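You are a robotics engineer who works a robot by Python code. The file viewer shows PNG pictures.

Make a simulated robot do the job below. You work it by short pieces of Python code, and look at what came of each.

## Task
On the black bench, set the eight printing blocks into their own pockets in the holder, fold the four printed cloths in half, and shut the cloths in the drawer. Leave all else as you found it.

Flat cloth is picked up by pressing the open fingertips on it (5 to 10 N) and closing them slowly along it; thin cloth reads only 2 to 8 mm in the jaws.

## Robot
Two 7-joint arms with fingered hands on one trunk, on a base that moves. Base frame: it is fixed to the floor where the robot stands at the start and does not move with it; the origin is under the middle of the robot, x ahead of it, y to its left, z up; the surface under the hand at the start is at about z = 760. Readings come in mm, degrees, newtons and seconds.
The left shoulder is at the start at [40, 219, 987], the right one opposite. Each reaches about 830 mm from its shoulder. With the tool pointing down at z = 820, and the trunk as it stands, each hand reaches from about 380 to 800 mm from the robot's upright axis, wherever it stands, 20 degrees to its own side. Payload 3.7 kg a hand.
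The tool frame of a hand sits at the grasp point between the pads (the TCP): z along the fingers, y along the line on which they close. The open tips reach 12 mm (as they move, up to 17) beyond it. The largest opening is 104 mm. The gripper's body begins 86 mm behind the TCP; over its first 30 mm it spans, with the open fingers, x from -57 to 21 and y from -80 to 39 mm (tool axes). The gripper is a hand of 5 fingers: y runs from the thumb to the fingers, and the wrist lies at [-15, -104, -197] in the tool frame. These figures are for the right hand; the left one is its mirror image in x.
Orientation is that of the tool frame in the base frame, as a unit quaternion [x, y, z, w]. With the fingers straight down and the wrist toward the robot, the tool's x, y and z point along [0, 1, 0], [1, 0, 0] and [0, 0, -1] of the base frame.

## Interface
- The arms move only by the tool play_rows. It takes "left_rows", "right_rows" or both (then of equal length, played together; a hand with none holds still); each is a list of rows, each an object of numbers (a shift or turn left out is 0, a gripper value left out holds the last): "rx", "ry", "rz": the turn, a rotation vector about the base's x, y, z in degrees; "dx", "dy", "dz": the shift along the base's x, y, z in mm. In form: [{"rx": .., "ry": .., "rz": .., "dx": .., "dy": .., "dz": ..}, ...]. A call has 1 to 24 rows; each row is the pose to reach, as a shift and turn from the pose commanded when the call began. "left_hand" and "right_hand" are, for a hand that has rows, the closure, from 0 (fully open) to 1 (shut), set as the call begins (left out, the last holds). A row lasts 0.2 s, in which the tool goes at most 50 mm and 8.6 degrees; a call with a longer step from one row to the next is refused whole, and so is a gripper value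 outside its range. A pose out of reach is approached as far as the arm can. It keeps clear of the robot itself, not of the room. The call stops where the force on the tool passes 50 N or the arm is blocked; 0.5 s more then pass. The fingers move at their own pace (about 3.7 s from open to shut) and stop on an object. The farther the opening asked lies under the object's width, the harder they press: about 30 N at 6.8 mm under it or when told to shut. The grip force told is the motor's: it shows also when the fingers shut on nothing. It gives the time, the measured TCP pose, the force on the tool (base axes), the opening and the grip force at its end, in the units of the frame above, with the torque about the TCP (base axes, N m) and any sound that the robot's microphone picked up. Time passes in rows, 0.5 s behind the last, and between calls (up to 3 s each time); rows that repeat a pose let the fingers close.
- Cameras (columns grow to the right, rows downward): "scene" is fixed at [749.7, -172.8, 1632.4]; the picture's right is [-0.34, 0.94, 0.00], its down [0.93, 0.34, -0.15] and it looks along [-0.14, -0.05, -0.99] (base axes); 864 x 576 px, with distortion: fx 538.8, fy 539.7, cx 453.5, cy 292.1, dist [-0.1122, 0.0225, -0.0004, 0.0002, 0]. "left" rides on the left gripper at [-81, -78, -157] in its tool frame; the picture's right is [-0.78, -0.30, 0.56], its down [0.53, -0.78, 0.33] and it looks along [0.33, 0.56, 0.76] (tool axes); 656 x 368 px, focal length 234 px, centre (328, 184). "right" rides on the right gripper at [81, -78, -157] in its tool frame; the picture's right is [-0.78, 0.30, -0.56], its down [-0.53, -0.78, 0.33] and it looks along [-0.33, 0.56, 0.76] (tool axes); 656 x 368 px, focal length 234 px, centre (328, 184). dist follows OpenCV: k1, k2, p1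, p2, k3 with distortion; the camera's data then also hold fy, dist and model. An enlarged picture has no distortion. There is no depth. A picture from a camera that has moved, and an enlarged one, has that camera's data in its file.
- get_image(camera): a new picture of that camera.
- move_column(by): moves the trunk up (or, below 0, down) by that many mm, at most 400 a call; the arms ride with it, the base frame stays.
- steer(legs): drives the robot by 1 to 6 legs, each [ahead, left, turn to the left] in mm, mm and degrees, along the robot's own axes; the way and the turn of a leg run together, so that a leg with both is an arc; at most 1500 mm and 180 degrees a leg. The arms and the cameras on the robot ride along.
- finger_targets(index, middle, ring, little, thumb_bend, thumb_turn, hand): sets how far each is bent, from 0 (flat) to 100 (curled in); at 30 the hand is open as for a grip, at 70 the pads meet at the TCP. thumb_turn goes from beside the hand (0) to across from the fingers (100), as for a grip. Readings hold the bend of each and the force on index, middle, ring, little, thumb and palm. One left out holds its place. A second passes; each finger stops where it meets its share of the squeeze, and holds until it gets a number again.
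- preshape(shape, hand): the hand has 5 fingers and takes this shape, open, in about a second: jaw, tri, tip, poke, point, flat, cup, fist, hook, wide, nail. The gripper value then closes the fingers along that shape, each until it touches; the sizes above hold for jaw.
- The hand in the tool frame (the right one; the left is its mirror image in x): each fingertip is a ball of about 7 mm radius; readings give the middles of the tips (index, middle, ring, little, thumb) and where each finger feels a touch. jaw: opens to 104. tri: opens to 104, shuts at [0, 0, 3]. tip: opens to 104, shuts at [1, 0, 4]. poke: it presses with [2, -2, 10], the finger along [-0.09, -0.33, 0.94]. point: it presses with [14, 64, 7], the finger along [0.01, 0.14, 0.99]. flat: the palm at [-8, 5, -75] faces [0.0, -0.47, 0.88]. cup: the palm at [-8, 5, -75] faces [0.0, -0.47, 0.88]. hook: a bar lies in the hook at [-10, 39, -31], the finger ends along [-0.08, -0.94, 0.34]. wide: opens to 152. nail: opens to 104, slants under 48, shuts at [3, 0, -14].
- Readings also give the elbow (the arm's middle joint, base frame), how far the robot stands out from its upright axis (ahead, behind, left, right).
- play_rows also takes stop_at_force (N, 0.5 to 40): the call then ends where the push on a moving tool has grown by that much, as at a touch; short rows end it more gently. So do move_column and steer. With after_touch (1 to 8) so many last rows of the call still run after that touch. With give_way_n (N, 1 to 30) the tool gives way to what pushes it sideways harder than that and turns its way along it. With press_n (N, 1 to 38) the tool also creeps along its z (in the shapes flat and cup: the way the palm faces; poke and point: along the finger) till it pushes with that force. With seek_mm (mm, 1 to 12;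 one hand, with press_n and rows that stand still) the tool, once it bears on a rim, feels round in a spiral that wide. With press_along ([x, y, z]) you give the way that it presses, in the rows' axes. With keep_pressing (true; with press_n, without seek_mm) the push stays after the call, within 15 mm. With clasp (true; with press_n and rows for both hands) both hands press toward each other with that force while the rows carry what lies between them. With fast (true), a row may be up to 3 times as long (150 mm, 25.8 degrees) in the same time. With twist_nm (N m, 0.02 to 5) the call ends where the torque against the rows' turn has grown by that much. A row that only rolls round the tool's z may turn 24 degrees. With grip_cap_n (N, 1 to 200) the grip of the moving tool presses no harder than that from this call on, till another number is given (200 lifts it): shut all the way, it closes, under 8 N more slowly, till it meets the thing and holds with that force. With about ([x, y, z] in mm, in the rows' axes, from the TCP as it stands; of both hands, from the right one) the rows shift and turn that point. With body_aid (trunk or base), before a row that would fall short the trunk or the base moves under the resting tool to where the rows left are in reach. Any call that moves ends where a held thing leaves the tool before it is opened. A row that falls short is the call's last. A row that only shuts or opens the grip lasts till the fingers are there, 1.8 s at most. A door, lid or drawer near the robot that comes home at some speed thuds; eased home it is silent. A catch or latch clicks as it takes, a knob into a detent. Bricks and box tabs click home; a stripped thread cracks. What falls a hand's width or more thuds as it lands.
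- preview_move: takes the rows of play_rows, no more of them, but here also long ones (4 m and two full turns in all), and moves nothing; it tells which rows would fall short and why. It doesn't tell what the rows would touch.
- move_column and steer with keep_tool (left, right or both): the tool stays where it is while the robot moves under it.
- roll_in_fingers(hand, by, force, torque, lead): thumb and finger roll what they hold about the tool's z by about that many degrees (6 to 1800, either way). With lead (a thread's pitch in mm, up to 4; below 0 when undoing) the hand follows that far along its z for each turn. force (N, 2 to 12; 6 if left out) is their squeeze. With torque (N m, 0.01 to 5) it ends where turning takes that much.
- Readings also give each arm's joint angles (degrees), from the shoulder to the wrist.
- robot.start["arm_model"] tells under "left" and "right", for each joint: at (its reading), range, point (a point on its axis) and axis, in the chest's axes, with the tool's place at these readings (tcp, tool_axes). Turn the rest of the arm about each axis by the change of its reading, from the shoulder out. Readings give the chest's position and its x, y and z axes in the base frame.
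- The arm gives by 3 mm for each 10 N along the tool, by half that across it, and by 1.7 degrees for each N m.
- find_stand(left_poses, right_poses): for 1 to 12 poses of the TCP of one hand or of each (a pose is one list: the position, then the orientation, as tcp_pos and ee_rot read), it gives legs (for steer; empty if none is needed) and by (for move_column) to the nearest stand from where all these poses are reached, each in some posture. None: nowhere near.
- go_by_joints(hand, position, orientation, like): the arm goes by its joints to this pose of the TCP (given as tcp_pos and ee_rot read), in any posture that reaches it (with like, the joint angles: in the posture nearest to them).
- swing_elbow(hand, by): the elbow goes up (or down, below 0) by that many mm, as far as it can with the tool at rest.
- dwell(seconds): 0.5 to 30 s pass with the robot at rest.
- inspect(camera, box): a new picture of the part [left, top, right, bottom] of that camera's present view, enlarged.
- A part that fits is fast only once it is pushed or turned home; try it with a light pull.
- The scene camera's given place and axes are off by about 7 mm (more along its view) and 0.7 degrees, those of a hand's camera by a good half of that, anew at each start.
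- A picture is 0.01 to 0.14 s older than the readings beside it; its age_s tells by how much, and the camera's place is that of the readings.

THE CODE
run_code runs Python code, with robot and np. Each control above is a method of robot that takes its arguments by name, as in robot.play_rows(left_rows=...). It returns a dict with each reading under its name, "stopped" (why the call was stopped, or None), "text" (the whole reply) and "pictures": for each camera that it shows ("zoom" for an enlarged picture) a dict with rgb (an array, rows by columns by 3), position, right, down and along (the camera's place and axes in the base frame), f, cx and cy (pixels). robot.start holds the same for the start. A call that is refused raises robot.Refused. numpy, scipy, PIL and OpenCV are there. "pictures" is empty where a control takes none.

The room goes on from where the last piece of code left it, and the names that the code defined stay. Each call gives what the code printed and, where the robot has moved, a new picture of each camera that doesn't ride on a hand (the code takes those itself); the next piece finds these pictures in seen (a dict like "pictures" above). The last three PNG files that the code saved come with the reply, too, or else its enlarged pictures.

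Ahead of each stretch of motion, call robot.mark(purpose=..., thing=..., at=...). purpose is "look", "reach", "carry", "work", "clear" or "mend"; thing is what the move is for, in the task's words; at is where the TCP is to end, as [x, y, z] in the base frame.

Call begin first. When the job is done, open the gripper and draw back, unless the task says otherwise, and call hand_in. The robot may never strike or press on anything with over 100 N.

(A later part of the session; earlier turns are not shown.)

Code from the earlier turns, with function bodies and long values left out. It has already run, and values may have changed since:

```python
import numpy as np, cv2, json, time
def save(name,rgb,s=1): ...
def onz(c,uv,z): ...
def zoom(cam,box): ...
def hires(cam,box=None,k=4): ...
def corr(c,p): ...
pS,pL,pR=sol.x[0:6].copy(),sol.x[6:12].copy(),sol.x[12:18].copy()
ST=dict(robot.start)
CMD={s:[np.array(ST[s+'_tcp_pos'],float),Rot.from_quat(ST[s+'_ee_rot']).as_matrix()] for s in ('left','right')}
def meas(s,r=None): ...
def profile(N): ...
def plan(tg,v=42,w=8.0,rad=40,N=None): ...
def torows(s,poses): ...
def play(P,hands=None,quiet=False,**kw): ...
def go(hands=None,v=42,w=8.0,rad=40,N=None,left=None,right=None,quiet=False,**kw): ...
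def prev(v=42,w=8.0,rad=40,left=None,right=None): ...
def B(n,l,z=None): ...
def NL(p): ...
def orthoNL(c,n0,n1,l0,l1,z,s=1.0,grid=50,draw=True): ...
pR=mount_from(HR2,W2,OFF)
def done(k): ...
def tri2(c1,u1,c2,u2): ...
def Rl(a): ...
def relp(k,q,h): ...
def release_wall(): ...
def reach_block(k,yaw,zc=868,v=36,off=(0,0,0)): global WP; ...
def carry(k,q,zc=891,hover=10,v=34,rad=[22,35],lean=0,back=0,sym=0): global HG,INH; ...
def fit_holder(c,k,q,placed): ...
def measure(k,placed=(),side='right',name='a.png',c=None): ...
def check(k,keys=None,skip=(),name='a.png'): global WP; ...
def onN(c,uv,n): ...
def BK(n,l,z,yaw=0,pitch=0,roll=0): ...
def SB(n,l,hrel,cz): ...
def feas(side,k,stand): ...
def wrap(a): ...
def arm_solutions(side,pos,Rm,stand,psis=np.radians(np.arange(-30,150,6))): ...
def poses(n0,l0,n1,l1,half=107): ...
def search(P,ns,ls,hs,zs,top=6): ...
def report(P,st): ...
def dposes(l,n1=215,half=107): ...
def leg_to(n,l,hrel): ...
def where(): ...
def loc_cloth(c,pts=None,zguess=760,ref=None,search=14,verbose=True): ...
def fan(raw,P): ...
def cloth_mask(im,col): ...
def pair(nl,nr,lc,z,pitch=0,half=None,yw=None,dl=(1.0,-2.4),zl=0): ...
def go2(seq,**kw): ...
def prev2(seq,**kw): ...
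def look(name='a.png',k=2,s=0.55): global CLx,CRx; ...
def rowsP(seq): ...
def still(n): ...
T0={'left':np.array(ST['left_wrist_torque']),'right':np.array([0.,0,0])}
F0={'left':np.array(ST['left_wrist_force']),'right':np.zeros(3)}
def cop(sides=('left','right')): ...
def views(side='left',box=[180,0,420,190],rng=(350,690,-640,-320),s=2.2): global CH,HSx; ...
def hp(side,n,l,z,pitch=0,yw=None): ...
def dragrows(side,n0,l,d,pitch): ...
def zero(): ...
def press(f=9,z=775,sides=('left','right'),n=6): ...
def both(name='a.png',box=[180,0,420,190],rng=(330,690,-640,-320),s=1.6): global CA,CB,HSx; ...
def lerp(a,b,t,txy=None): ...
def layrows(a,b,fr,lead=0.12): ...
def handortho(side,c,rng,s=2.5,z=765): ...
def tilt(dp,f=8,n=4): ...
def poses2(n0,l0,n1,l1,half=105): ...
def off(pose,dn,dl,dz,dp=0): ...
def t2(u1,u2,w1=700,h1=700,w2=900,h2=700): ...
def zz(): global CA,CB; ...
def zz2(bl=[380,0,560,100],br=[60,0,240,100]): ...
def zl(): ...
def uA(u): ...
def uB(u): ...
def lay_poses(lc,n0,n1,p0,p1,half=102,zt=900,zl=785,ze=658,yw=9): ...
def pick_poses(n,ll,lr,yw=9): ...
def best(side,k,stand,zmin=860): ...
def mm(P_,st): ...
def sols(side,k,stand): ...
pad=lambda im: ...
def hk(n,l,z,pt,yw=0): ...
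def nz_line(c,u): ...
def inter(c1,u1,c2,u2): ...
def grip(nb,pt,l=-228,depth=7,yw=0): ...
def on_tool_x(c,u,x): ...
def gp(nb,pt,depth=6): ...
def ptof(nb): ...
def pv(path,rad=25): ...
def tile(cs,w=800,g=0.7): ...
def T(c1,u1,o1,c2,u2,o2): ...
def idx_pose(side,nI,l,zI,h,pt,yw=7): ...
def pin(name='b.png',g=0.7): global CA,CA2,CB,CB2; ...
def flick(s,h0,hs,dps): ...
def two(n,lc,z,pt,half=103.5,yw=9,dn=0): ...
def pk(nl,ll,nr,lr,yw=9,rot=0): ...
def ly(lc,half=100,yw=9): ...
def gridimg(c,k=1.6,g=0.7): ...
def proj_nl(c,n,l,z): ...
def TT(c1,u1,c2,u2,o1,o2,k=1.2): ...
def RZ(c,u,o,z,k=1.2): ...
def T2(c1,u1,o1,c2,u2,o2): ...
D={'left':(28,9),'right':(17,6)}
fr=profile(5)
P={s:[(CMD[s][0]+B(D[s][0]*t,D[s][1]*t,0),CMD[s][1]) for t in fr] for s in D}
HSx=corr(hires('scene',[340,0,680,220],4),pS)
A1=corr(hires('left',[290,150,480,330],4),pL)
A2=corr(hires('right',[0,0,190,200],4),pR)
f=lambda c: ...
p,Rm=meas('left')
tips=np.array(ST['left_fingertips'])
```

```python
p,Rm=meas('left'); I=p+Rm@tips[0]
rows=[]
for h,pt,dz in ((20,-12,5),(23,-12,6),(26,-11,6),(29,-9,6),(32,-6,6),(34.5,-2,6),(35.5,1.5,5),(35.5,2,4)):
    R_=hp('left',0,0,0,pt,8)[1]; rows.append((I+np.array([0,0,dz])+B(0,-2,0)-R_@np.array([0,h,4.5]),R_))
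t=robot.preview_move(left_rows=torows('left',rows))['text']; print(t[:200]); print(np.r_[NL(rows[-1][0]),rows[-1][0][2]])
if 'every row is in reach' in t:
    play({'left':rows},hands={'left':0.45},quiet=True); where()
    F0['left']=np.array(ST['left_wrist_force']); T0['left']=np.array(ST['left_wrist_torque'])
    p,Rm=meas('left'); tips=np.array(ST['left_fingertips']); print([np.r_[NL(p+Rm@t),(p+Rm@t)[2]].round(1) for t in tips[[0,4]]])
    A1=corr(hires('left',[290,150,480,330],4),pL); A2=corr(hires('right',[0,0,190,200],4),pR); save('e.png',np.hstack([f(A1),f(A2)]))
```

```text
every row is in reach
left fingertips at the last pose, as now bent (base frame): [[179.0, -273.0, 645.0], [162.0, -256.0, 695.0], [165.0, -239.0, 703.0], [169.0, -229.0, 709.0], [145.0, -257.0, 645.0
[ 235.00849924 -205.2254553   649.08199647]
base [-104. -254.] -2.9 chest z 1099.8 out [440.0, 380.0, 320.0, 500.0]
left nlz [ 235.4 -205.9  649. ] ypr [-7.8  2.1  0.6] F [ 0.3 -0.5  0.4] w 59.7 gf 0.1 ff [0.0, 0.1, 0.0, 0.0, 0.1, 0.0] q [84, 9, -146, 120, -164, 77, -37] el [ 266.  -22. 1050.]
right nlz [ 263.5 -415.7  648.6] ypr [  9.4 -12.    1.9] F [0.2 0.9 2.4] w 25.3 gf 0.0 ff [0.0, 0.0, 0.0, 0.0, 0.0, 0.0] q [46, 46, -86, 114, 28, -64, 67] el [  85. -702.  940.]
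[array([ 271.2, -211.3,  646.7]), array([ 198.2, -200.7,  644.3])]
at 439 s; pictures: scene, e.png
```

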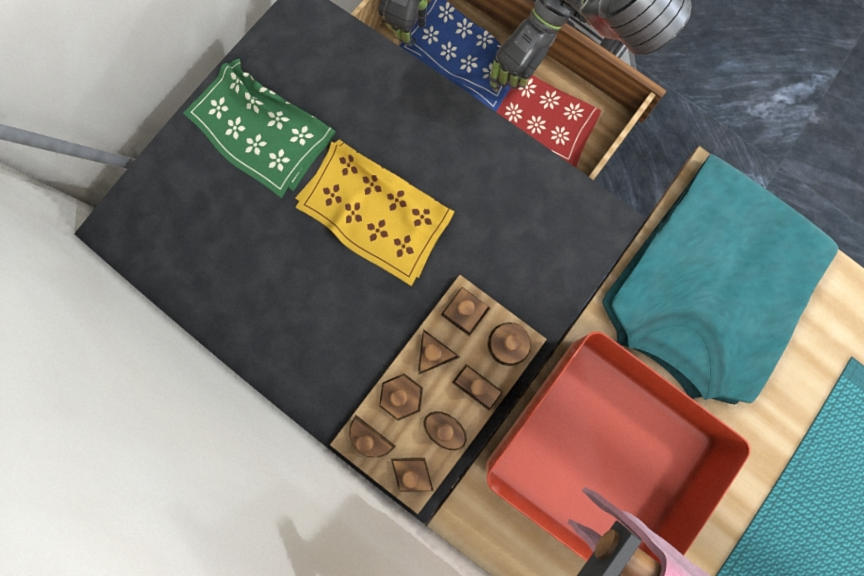

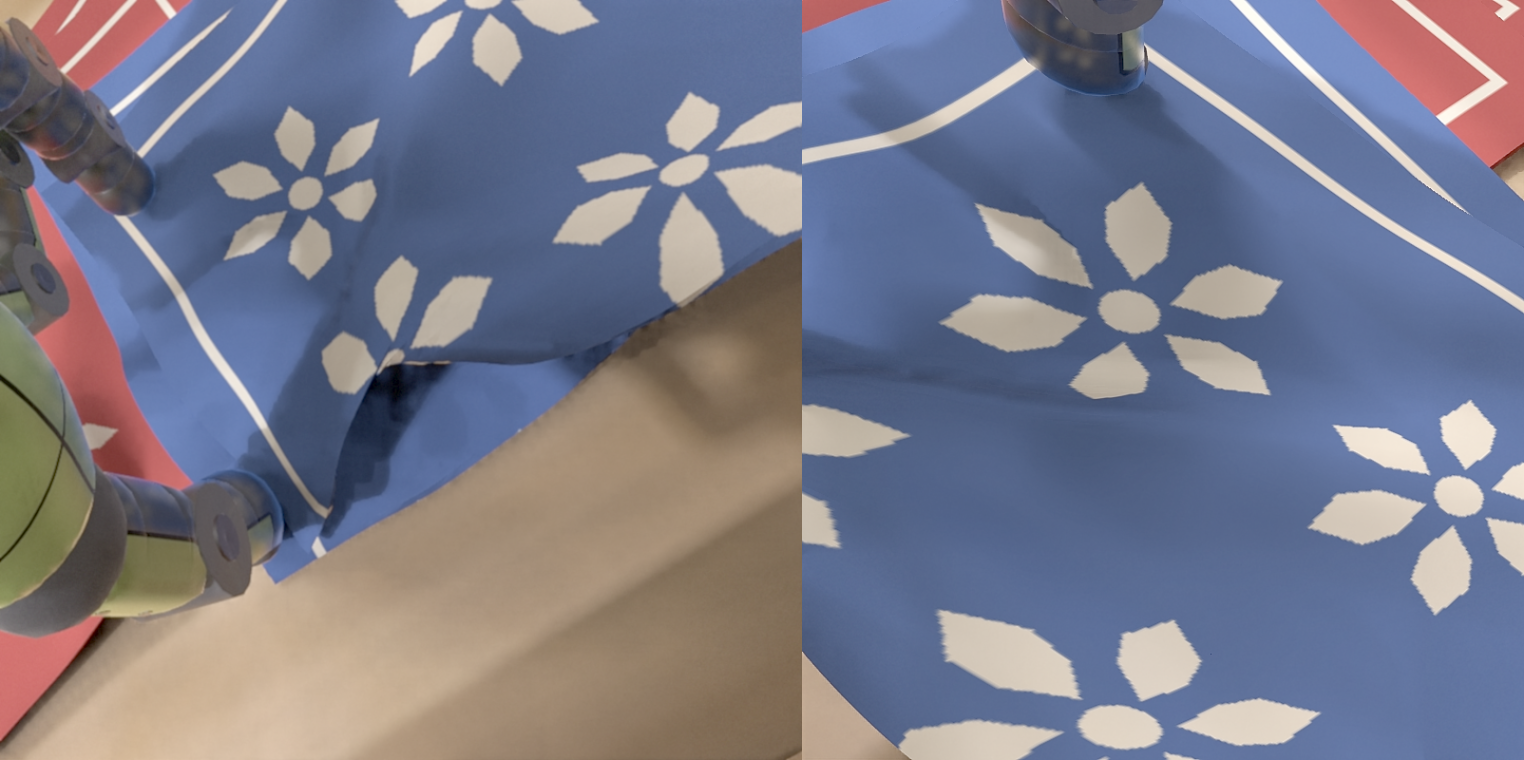

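```python
def P3(c,u,z,k=1.0556): X=onz(c,[np.array(u)/k],z)[0]; return np.r_[NL(X),z].round(1)
print('row1',[P3(A1,(305,192),z) for z in (630,634,638)])
print('row1 tri',np.round(np.r_[NL(tri2(A1,np.array((305,192))/1.0556,A2,(np.array((1128,311))-[802,0])/0.95)[0]),tri2(A1,np.array((305,192))/1.0556,A2,(np.array((1128,311))-[802,0])/0.95)[0][2]],1))
for z in (635,640,645,650,655,660): print('row2',P3(A1,(393,358),z),'line lip',P3(A1,(330,513),z),'lip2',P3(A1,(520,365),z))
for u in [(275,582),(322,555),(420,500),(520,430),(600,365)]: print('crease',P3(A1,u,630))
print('shadow edge',P3(A1,(385,470),632),P3(A1,(440,385),632))
Z1=corr(zoom('left',[335,225,425,300]),pL); save('e.png',(Z1['rgb']/255.)**0.55*255,2)
```

```text
row1 [array([ 247.5, -238.5,  630. ]), array([ 245. , -239.4,  634. ]), array([ 242.6, -240.2,  638. ])]
row1 tri [ 244.  -240.   634.8]
row2 [ 206.8 -236.2  635. ] line lip [ 191.5 -212.1  635. ] lip2 [ 193.3 -253.2  635. ]
row2 [ 204.8 -237.3  640. ] line lip [ 190. -214.  640.] lip2 [ 191.7 -253.8  640. ]
row2 [ 202.8 -238.5  645. ] line lip [ 188.5 -215.9  645. ] lip2 [ 190.2 -254.5  645. ]
row2 [ 200.9 -239.6  650. ] line lip [ 187.  -217.8  650. ] lip2 [ 188.6 -255.1  650. ]
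row2 [ 198.9 -240.8  655. ] line lip [ 185.4 -219.6  655. ] lip2 [ 187.  -255.7  655. ]
row2 [ 196.9 -241.9  660. ] line lip [ 183.9 -221.5  660. ] lip2 [ 185.4 -256.4  660. ]
crease [ 188.8 -194.8  630. ]
crease [ 188.  -205.2  630. ]
crease [ 186.3 -225.6  630. ]
crease [ 186.4 -246.3  630. ]
crease [ 187.6 -262.8  630. ]
shadow edge [ 193.  -223.6  632. ] [ 199.2 -239.8  632. ]
at 439 s; pictures: e.png
```

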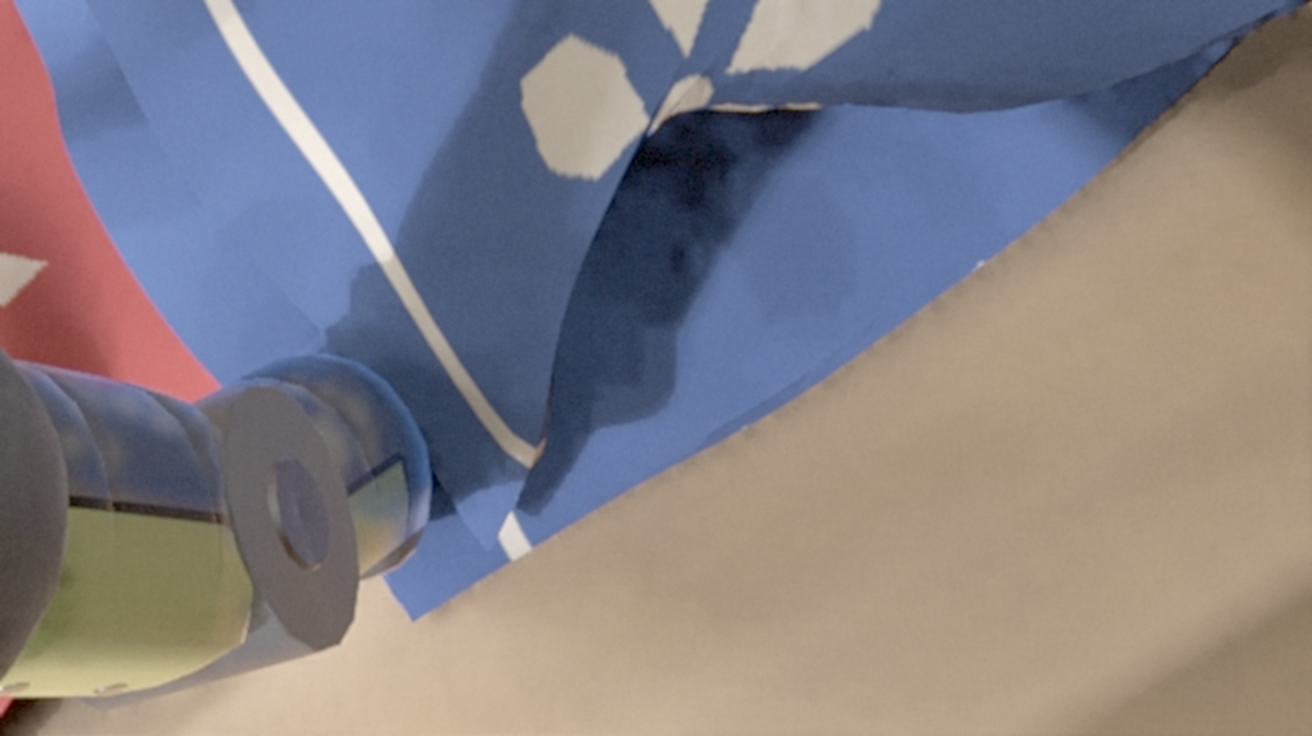

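```python
p,Rm=meas('left'); tips=np.array(ST['left_fingertips'])
for t in tips[[0,4]]:
    X=p+Rm@t; print(proj_nl(A1,*NL(X),X[2])*1.0556)
def th_pose(n,l,z,pt,yw,h=37.5,tz=3.3):
    R_=hp('left',0,0,0,pt,yw)[1]; return (B(n,l,z)-R_@np.array([0,-h,tz]),R_)
rowsL=[th_pose(*a) for a in ((198,-201,651,0,8),(195,-204,659,-3,7),(187,-214,659,-4,5),(184,-226,654,-3,2),(186,-229,647,0,1),(192,-229,644,1.5,0),(195,-229,643.5,1.5,0))]
R1=off(tuple(CMD['right']),0,0,16); R2=hp('right',285,-440,790,-12,9)
PR=plan({'right':[R1,R2]},30,8,15,N=7)['right']
print(len(PR),[np.r_[NL(q[0]),q[0][2]].round().tolist() for q in rowsL])
print(robot.preview_move(left_rows=torows('left',rowsL),right_rows=torows('right',PR))['text'][:400])
```

```text
[118.21733561 167.71488046]
[235.36338096 509.72197935]
7 [[235.0, -206.0, 654.0], [232.0, -209.0, 660.0], [224.0, -217.0, 660.0], [222.0, -227.0, 655.0], [223.0, -230.0, 650.0], [229.0, -229.0, 648.0], [232.0, -229.0, 648.0]]
every row is in reach
left fingertips at the last pose, as now bent (base frame): [[188.0, -298.0, 644.0], [152.0, -278.0, 694.0], [152.0, -261.0, 702.0], [155.0, -250.0, 708.0], [118.0, -277.0, 643.0]]
right fingertips at the last pose, as now bent (base frame): [[160.0, -507.0, 781.0], [147.0, -515.0, 835.0], [143.0, -532.0, 843.0], [141.0, -544.0, 850.0], [122.0, -502.0, 790.0]]
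at 439 s; pictures: scene
```

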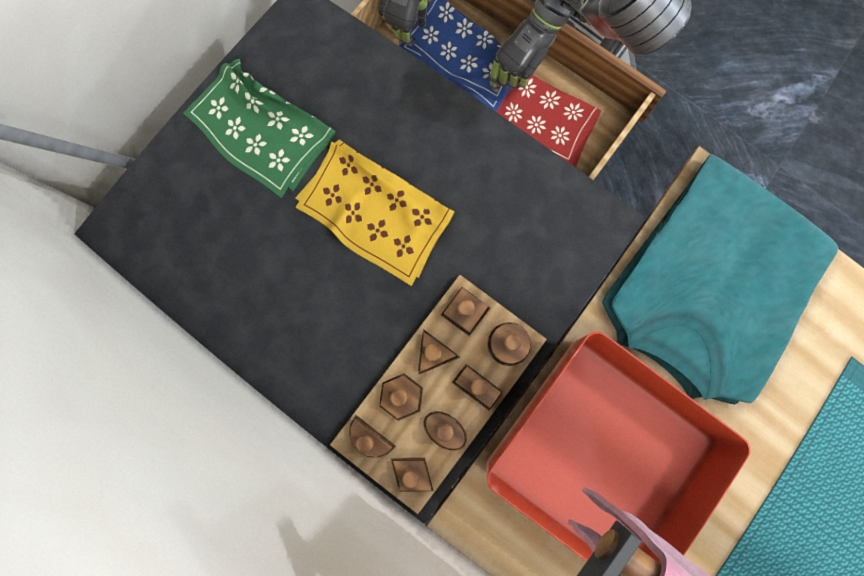

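```python
robot.mark(purpose='mend',thing='blue printed cloth',at=rowsL[-1][0].round().tolist())
play({'left':rowsL,'right':PR},quiet=True); where(); cop(('left',))
p,Rm=meas('left'); tips=np.array(ST['left_fingertips']); print([np.r_[NL(p+Rm@t),(p+Rm@t)[2]].round(1) for t in tips[[0,4]]])
A1=corr(hires('left',[290,150,480,330],4),pL); look('c.png'); save('e.png',f(A1))
```

```text
base [-104. -254.] -2.9 chest z 1099.7 out [460.0, 380.0, 340.0, 530.0]
left nlz [ 231.4 -229.2  647.3] ypr [-0.2  1.7 -0.1] F [-0.  -0.6  0.3] w 39.1 gf 3.2 ff [0.0, 0.1, 0.1, 0.0, 0.0, 0.1] q [74, 13, -133, 117, -161, 86, -45] el [ 251.   -3. 1000.]
right nlz [ 286.  -440.9  788.7] ypr [  9.2 -11.8   1.6] F [0.1 1.  0.3] w 23.9 gf 0.1 ff [0.0, 0.1, 0.0, 0.1, 0.1, 0.0] q [62, 54, -78, 126, 49, -76, 61] el [  94. -732. 1007.]
left F [-0.3  0.  -0.1] T [-0.01 -0.04  0.02] centre of pressure n,l [89.  7.]
[array([ 252.7, -229.8,  644.7]), array([ 207.3, -230.1,  644.1])]
at 441 s; pictures: scene, c.png, e.png
```

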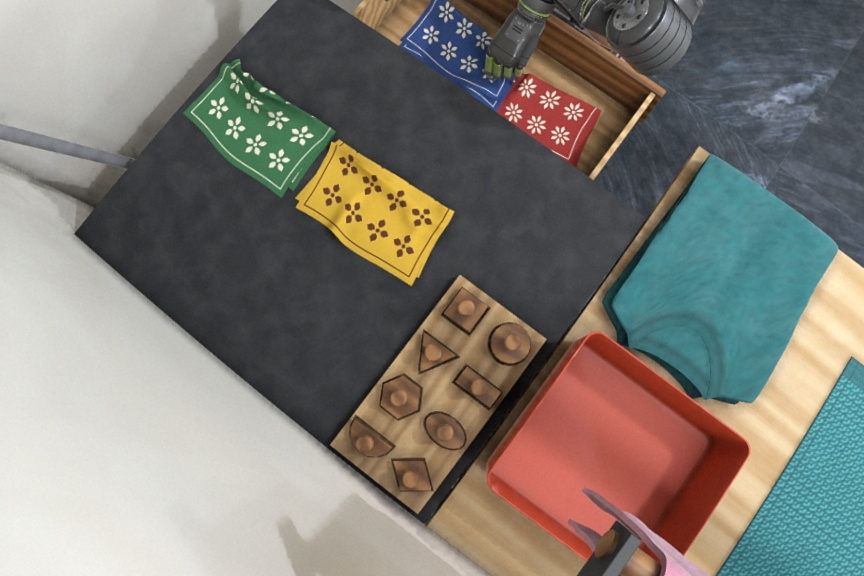

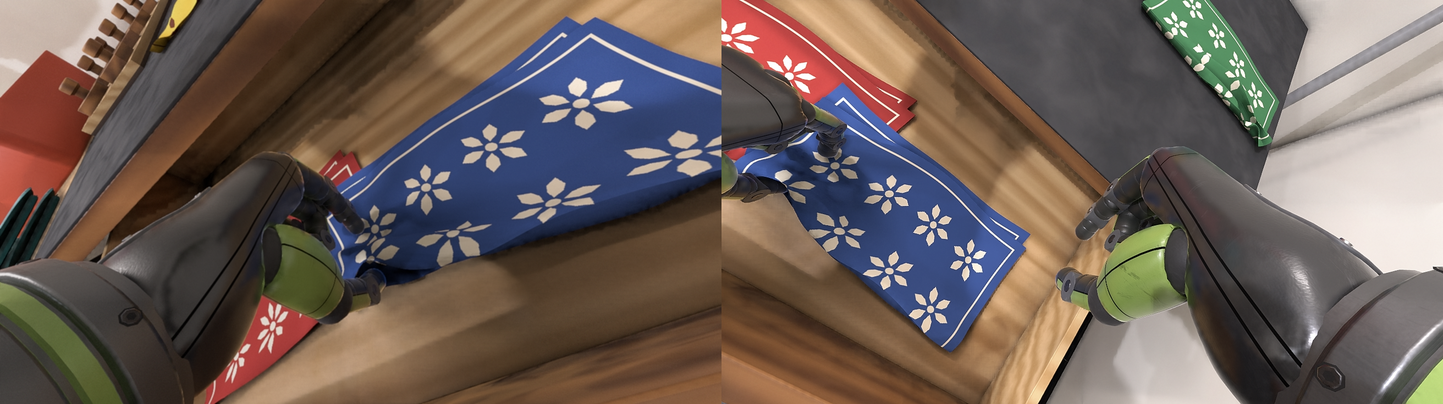

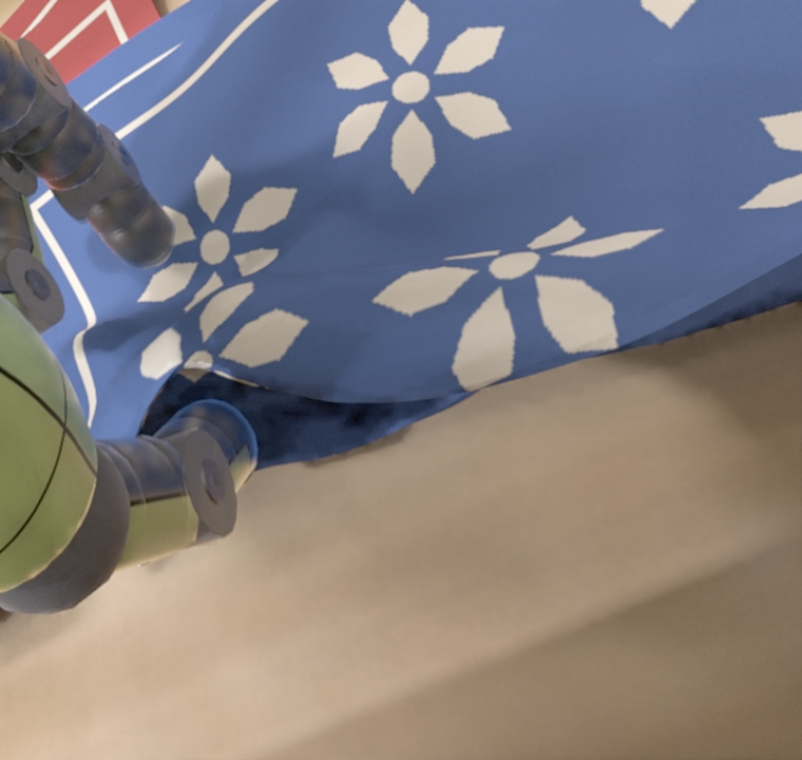

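```python
r=robot.get_image(camera='left'); print(r['text'][:1500])
A1=corr(hires('left',[290,150,480,330],4),pL); A2=corr(hires('right',[0,60,190,260],4),pR); save('e.png',np.hstack([f(A1),f(A2)]))
```

```text
taken
at 441 s; pictures: e.png
```

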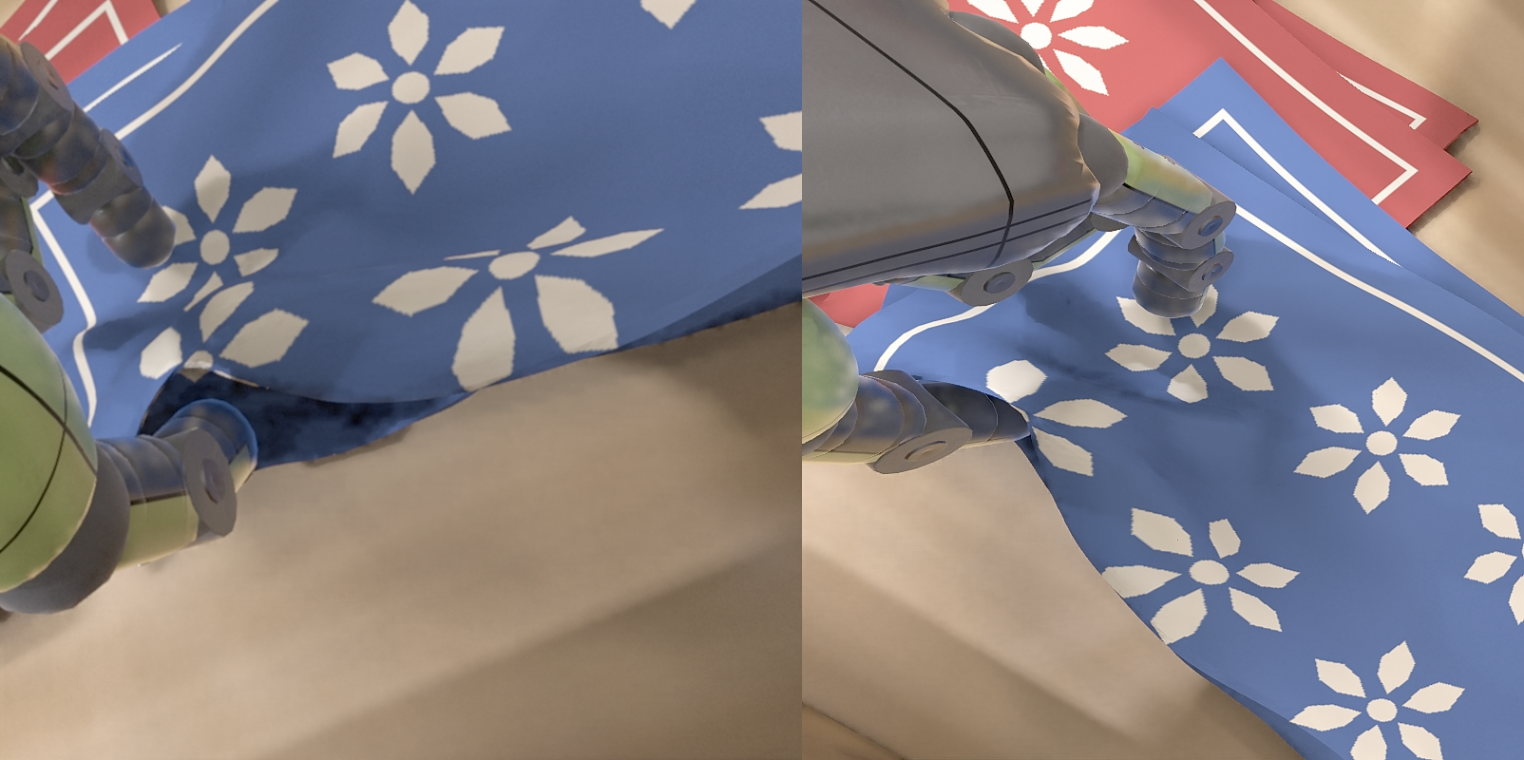

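```python
F0['left']=np.array(ST['left_wrist_force']); T0['left']=np.array(ST['left_wrist_torque'])
p,Rm=CMD['left']; R_=Rl(1.5)@Rm
r=play({'left':[(p+np.array([0,0,dz]),R_) for dz in (-2,-4,-4,-4,-4)]},press_n=4,press_along=[0,0,-1],quiet=True); where(); cop(('left',))
print(r['text'][:1500])
p,Rm=meas('left'); tips=np.array(ST['left_fingertips']); print([np.r_[NL(p+Rm@t),(p+Rm@t)[2]].round(1) for t in tips[[0,4]]])
A1=corr(hires('left',[290,150,480,330],4),pL); A2=corr(hires('right',[0,60,190,260],4),pR); save('e.png',np.hstack([f(A1),f(A2)]))
```

```text
base [-104. -254.] -2.9 chest z 1099.7 out [460.0, 380.0, 340.0, 530.0]
left nlz [ 232.2 -229.5  644.7] ypr [ 0.3  3.1 -0. ] F [ 0.2 -0.3  2.4] w 30.2 gf 0.5 ff [0.0, 0.0, 0.0, 0.1, 0.0, 0.0] q [73, 12, -134, 116, -162, 87, -44] el [250.  -6. 995.]
right nlz [ 285.7 -440.4  788.5] ypr [  9.2 -11.8   1.6] F [-0.1  0.8  0.1] w 23.9 gf 0.1 ff [0.0, 0.0, 0.1, 0.0, 0.0, 0.0] q [62, 54, -78, 126, 49, -76, 61] el [  94. -731. 1007.]
left F [0.3 0.3 2.1] T [0.03 0.05 0.01] centre of pressure n,l [-28.   4.]
clock: 442.2
left_tcp_pos: [153.6, -288.1, 644.7]
left_ee_rot: [0.804, 0.595, 0.016, 0.022]
left_wrist_force: [0.1, -0.3, 2.4]
left_mean force: [-0.47, 0.19, 5.95]
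left_wrist_torque: [0.11, 0.06, 0.05]
left_grip_width: 30.2
left_gripper_force: 0.5
left_shape: tip
left_bend: [59.0, 94.0, 96.0, 97.0, 58.0, 100.0]
left_finger forces: [0.0, 0.0, 0.0, 0.1, 0.0, 0.0]
left_fingertips: [[-0.2, 20.6, 3.7], [8.9, -4.3, -49.0], [25.7, -6.8, -57.3], [36.4, -8.4, -63.4], [0.5, -23.3, 3.1]]
left_joint angles: [72.9, 11.9, -133.6, 116.4, -162.5, 86.9, -44.2]
left_elbow: [237.0, -80.0, 995.2]
right_tcp_pos: [142.0, -505.4, 788.5]
right_ee_rot: [0.752, 0.651, -0.057, -0.087]
right_wrist_force: [0.1, 0.8, 0.1]
right_mean force: [0.25, 0.76, 0.22]
right_wrist_torque: [-0.1, 0.0, -0.02]
right_grip_width: 23.9
right_gripper_force: 0.1
right_shape: tip
right_bend: [61.0, 93.0, 95.0, 96.0, 61.0, 100.0]
right_finger forces: [0.0, 0.0, 0.1, 0.0, 0.0, 0.0]
right_fingertips: [[-0.4, 17.8, 4.0], [-8.4, -4.3, -46.9], [-25.5, -6.8, -55.0], [-36.5, -7.4, -61.9], [0.2, -19.5, 2.3]]
right_joint angles: [61.7, 53.5, -77.9, 125.5, 49.2, -76.3, 60.7]
right_elbow: [-127.1, -726.0, 1007.0]
left joints allow a turn about the tool's z of: [10.0, -310.0]
trunk travel left (down, up): [-338.0, 134.0]
robot x, y, heading: [-174.9, -211.6, -20.2]
stands out: [460.0, 380.0, 340.0, 530.0]
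chest position: [-171.9, -217.0, 1099.7]
chest axes: [[0.9362, -0.3516, -0.0011], [0.3516, 0.9362, 0.001], [0.0007, -0.0013, 1.0]]
[array([ 253. , -229.6,  642.1]), array([ 209.1, -229.1,  640.3])]
at 442 s; pictures: scene, e.png
```

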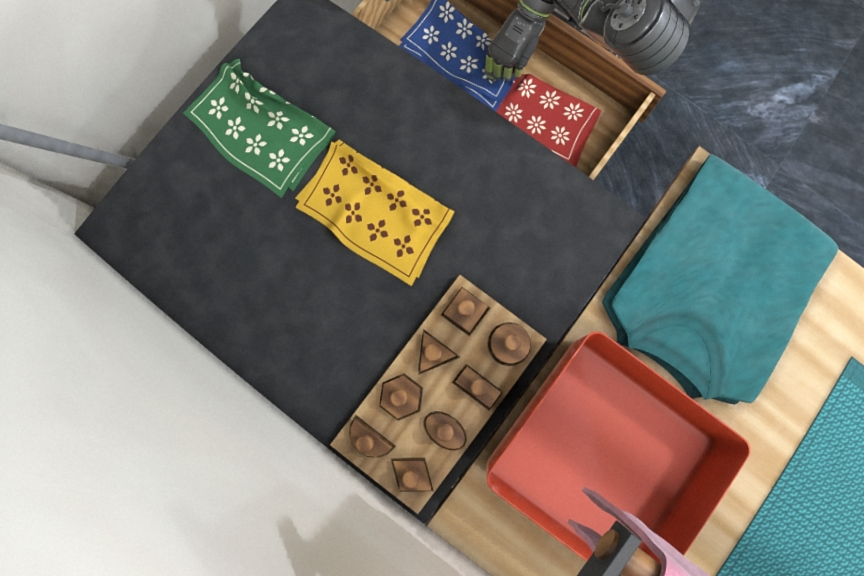

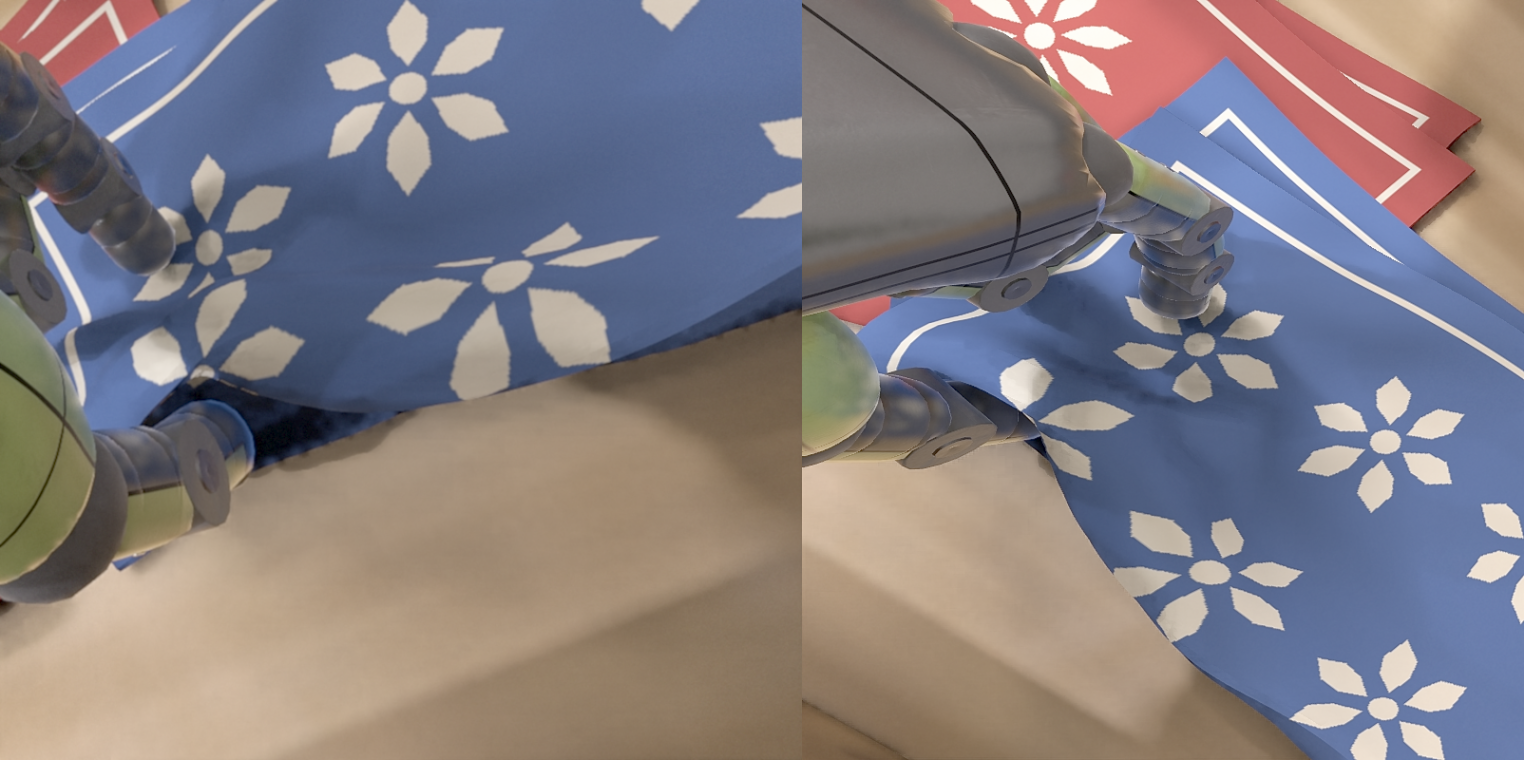

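```python
p,Rm=meas('left'); TH=p+Rm@tips[4]; tn,tl=NL(TH)
r=play({'left':[th_pose(tn,tl,TH[2]-0.5,0.8,0,23.3,3.1)]*3},press_n=4,press_along=[0,0,-1],quiet=True); c_=cop(('left',))
p,Rm=meas('left'); tips=np.array(ST['left_fingertips']); print([np.r_[NL(p+Rm@t),(p+Rm@t)[2]].round(1) for t in tips[[0,4]]],ST['left_grip_width'],ST['left_mean force'])
TH=p+Rm@tips[4]; tn,tl=NL(TH); h0=-tips[4][1]
rows=[th_pose(tn,tl,TH[2]-0.5,pt,-yw,h,2.9) for h,pt,yw in zip(np.interp([0.1,0.3,0.5,0.7,0.9,1,1],[0,1],[h0,37.5]),(0.8,0.9,1.1,1.3,1.4,1.5,1.5),(0.5,1.5,3,4.5,5.5,6,6))]
r=play({'left':rows},hands={'left':0.44},press_n=4,press_along=[0,0,-1],quiet=True); where(); cop(('left',))
p,Rm=meas('left'); tips=np.array(ST['left_fingertips']); print([np.r_[NL(p+Rm@t),(p+Rm@t)[2]].round(1) for t in tips[[0,4]]],ST['left_grip_width'])
A1=corr(hires('left',[290,150,480,330],4),pL); A2=corr(hires('right',[0,60,190,260],4),pR); save('e.png',np.hstack([f(A1),f(A2)]))
```

```text
left F [ 0.3 -0.8  3.3] T [ 0.01 -0.04 -0.01] centre of pressure n,l [10.  6.]
[array([ 253.3, -229.2,  641.5]), array([ 209.4, -228.4,  641.2])] 30.2 [0.16, -0.54, 5.7]
base [-104. -254.] -2.9 chest z 1099.7 out [460.0, 380.0, 340.0, 530.0]
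left nlz [ 246.9 -224.9  644.5] ypr [ 5.5  1.4 -0.3] F [ 0.5 -1.5  4. ] w 62.5 gf 0.0 ff [0.1, 0.1, 0.1, 0.1, 0.0, 0.0] q [73, 13, -131, 114, -158, 86, -44] el [250.   0. 998.]
right nlz [ 285.7 -440.4  788.7] ypr [  9.2 -11.8   1.6] F [0.1 0.8 0. ] w 23.9 gf 0.0 ff [0.0, 0.0, 0.0, 0.0, 0.0, 0.1] q [62, 54, -78, 126, 49, -76, 61] el [  94. -731. 1007.]
left F [ 0.2 -1.   3.7] T [-0.02 -0.14 -0.03] centre of pressure n,l [37.  6.]
[array([ 285. , -220.5,  641. ]), array([ 210. , -228.1,  640.5])] 62.5
at 445 s; pictures: scene, e.png
```

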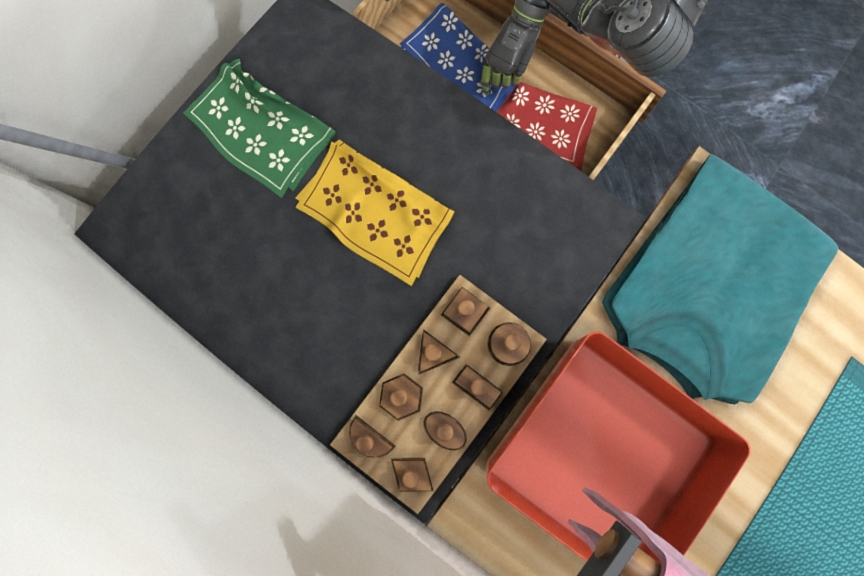

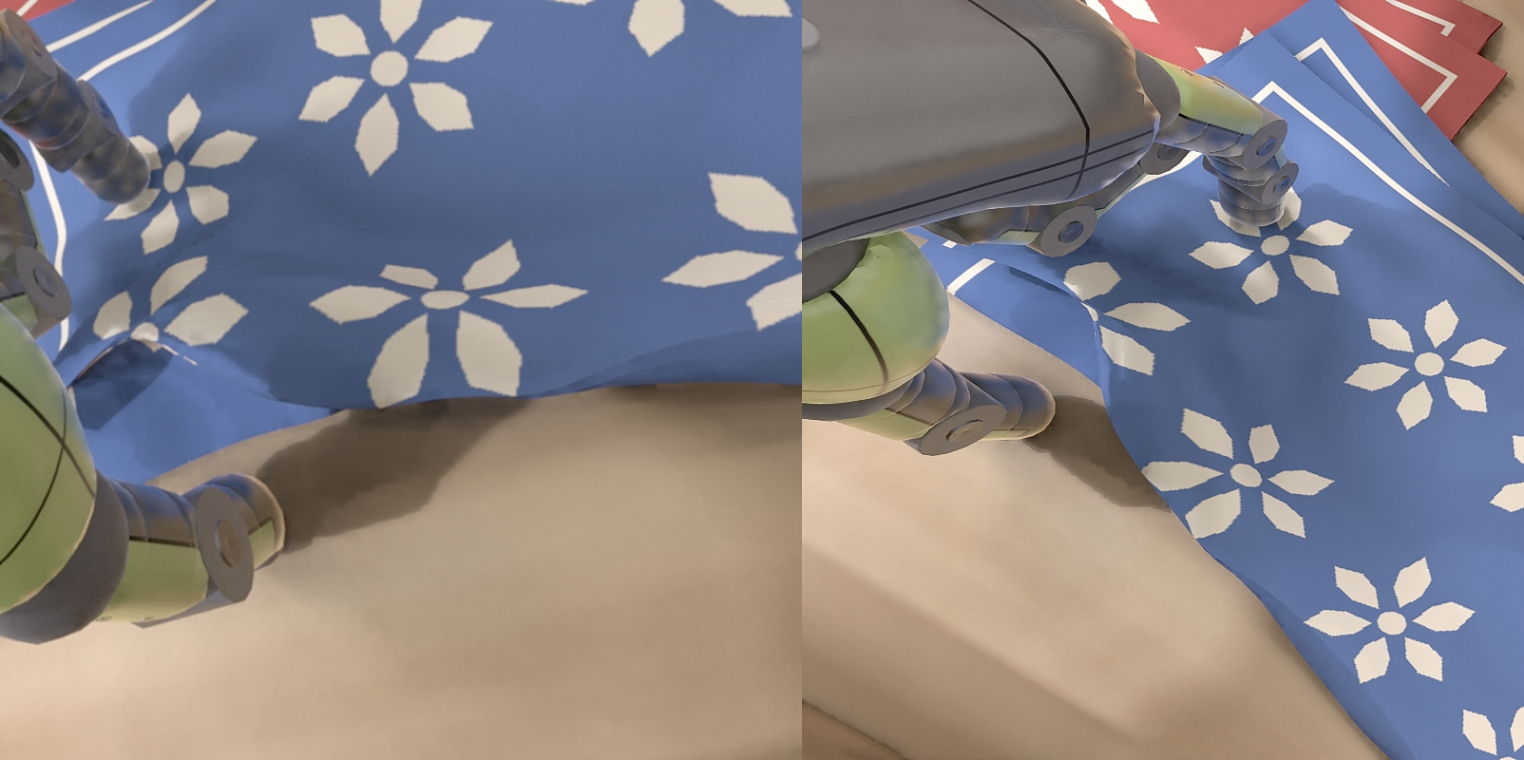

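```python
CRx=corr(hires('right',[0,0,330,330],3),pR)
o=orthoNL(CRx,140,400,-480,-120,630,3.0,20); save('e.png',(o/255.)**0.7*255)
```

```text
at 445 s; pictures: e.png
```

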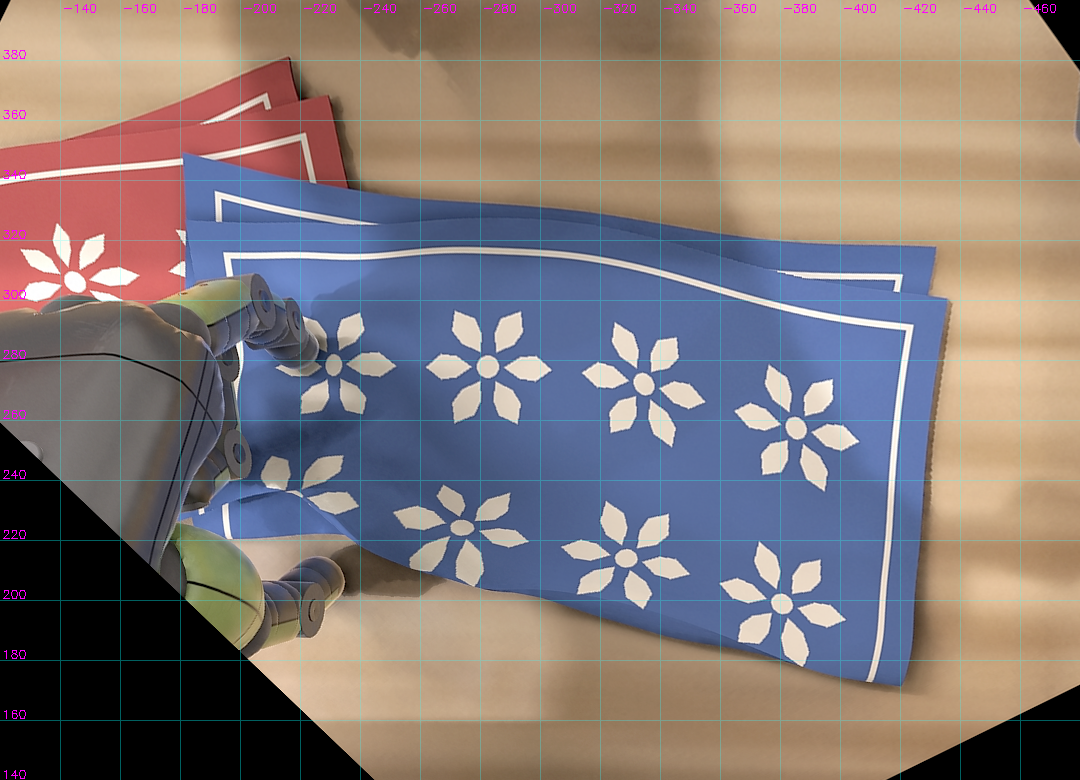

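```python
HSy=corr(hires('scene',[270,110,480,300],5),pS)
save('a.png',(orthoNL(HSy,520,730,-380,-70,768,3.6,20)/255.)**0.9*255)
```

```text
at 445 s; pictures: a.png
```

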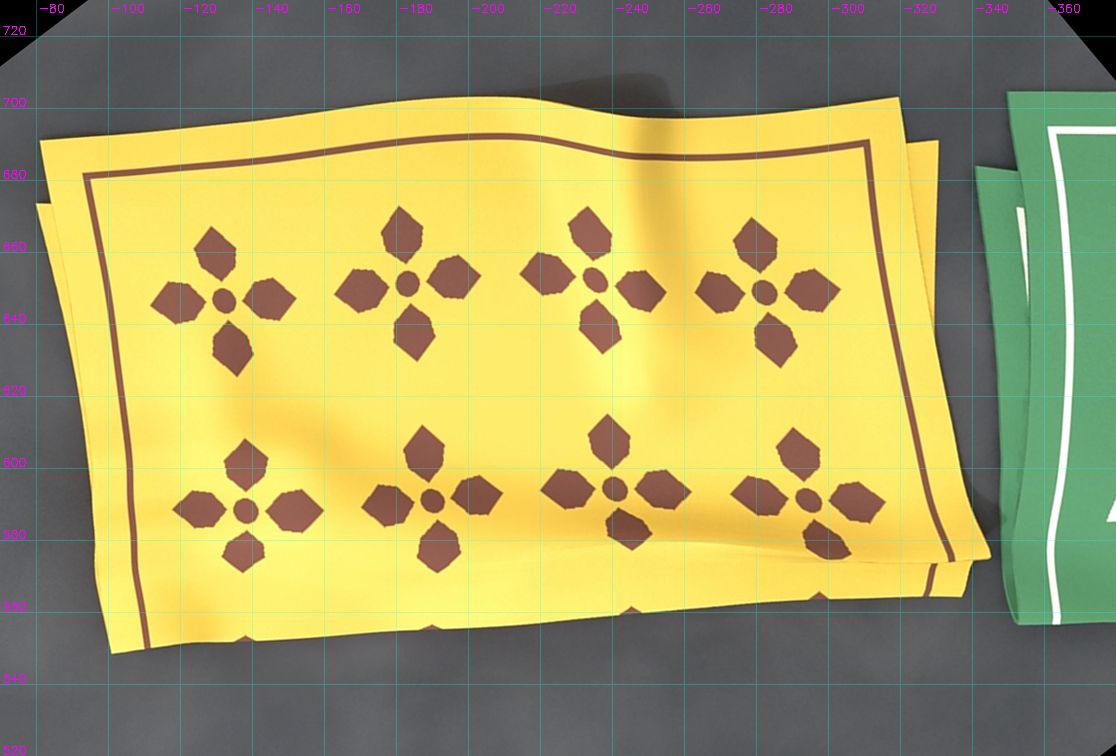

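```python
HY={'left':hp('left',566,-119,800,1,7),'right':hp('right',580,-319,800,1,11)}
p,Rm=CMD['left']
robot.mark(purpose='clear',thing='blue printed cloth',at=(p+B(0,0,40)).round().tolist())
play({'left':[(p+B(0,0,dz),Rm) for dz in (8,20,42)]},hands={'left':0.44},quiet=True)
WL=[hp('left',285,-190,815,-6,4),hp('left',450,-135,835,-2,7),HY['left']]
WR=[hp('right',330,-425,835,-8,9),hp('right',480,-350,835,-2,10),HY['right']]
r=prev(left=WL,right=WR,v=44,rad=50)
if 'every row is in reach' in r['text']:
    robot.mark(purpose='reach',thing='yellow printed cloth',at=B(580,-319,775).round().tolist())
    go(left=WL,right=WR,v=44,rad=50,hands={'left':0.76,'right':0.72},quiet=True)
where(); look('c.png'); pin()
HSx=corr(hires('scene',[340,0,680,220],4),pS); save('a.png',(orthoNL(HSx,120,420,-520,80,636,2.0,20)/255.)**0.8*255)
```

```text
12 rows: every row is in reach
left fingertips at the last pose, as now bent (base frame): [[537.0, -296.0, 795.0], [504.0, -271.0, 845.0], [508.0, -255.0, 853.0], [511.0, -244.0, 860.0], [471.0, -266.0, 795.0]]
right fingertips at the last pose, as now bent (base frame): [[478.0, -479.0, 795.0], [454.0, -484.0, 846.0], [449.0, -501.0, 854.0], [447.0, -512.0, 861.0], [440.0, -475.0, 795.0]]
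base [-104. -254.] -2.9 chest z 1099.4 out [730.0, 380.0, 430.0, 320.0]
left nlz [ 564.7 -118.1  797.6] ypr [-6.8  0.5  0.2] F [ 0.4 -0.5  0. ] w 24.1 gf 0.1 ff [0.0, 0.0, 0.0, 0.0, 0.0, 0.0] q [96, 28, -122, 72, -111, 38, -121] el [ 248.   74. 1117.]
right nlz [ 581.  -318.8  798.4] ypr [10.6  1.  -0.4] F [-0.2  0.  -0.2] w 28.9 gf 0.0 ff [0.1, 0.0, 0.1, 0.0, 0.0, 0.0] q [73, 7, -75, 49, 49, -55, 33] el [ 230. -514. 1012.]
at 450 s; pictures: scene, c.png, b.png, a.png
```

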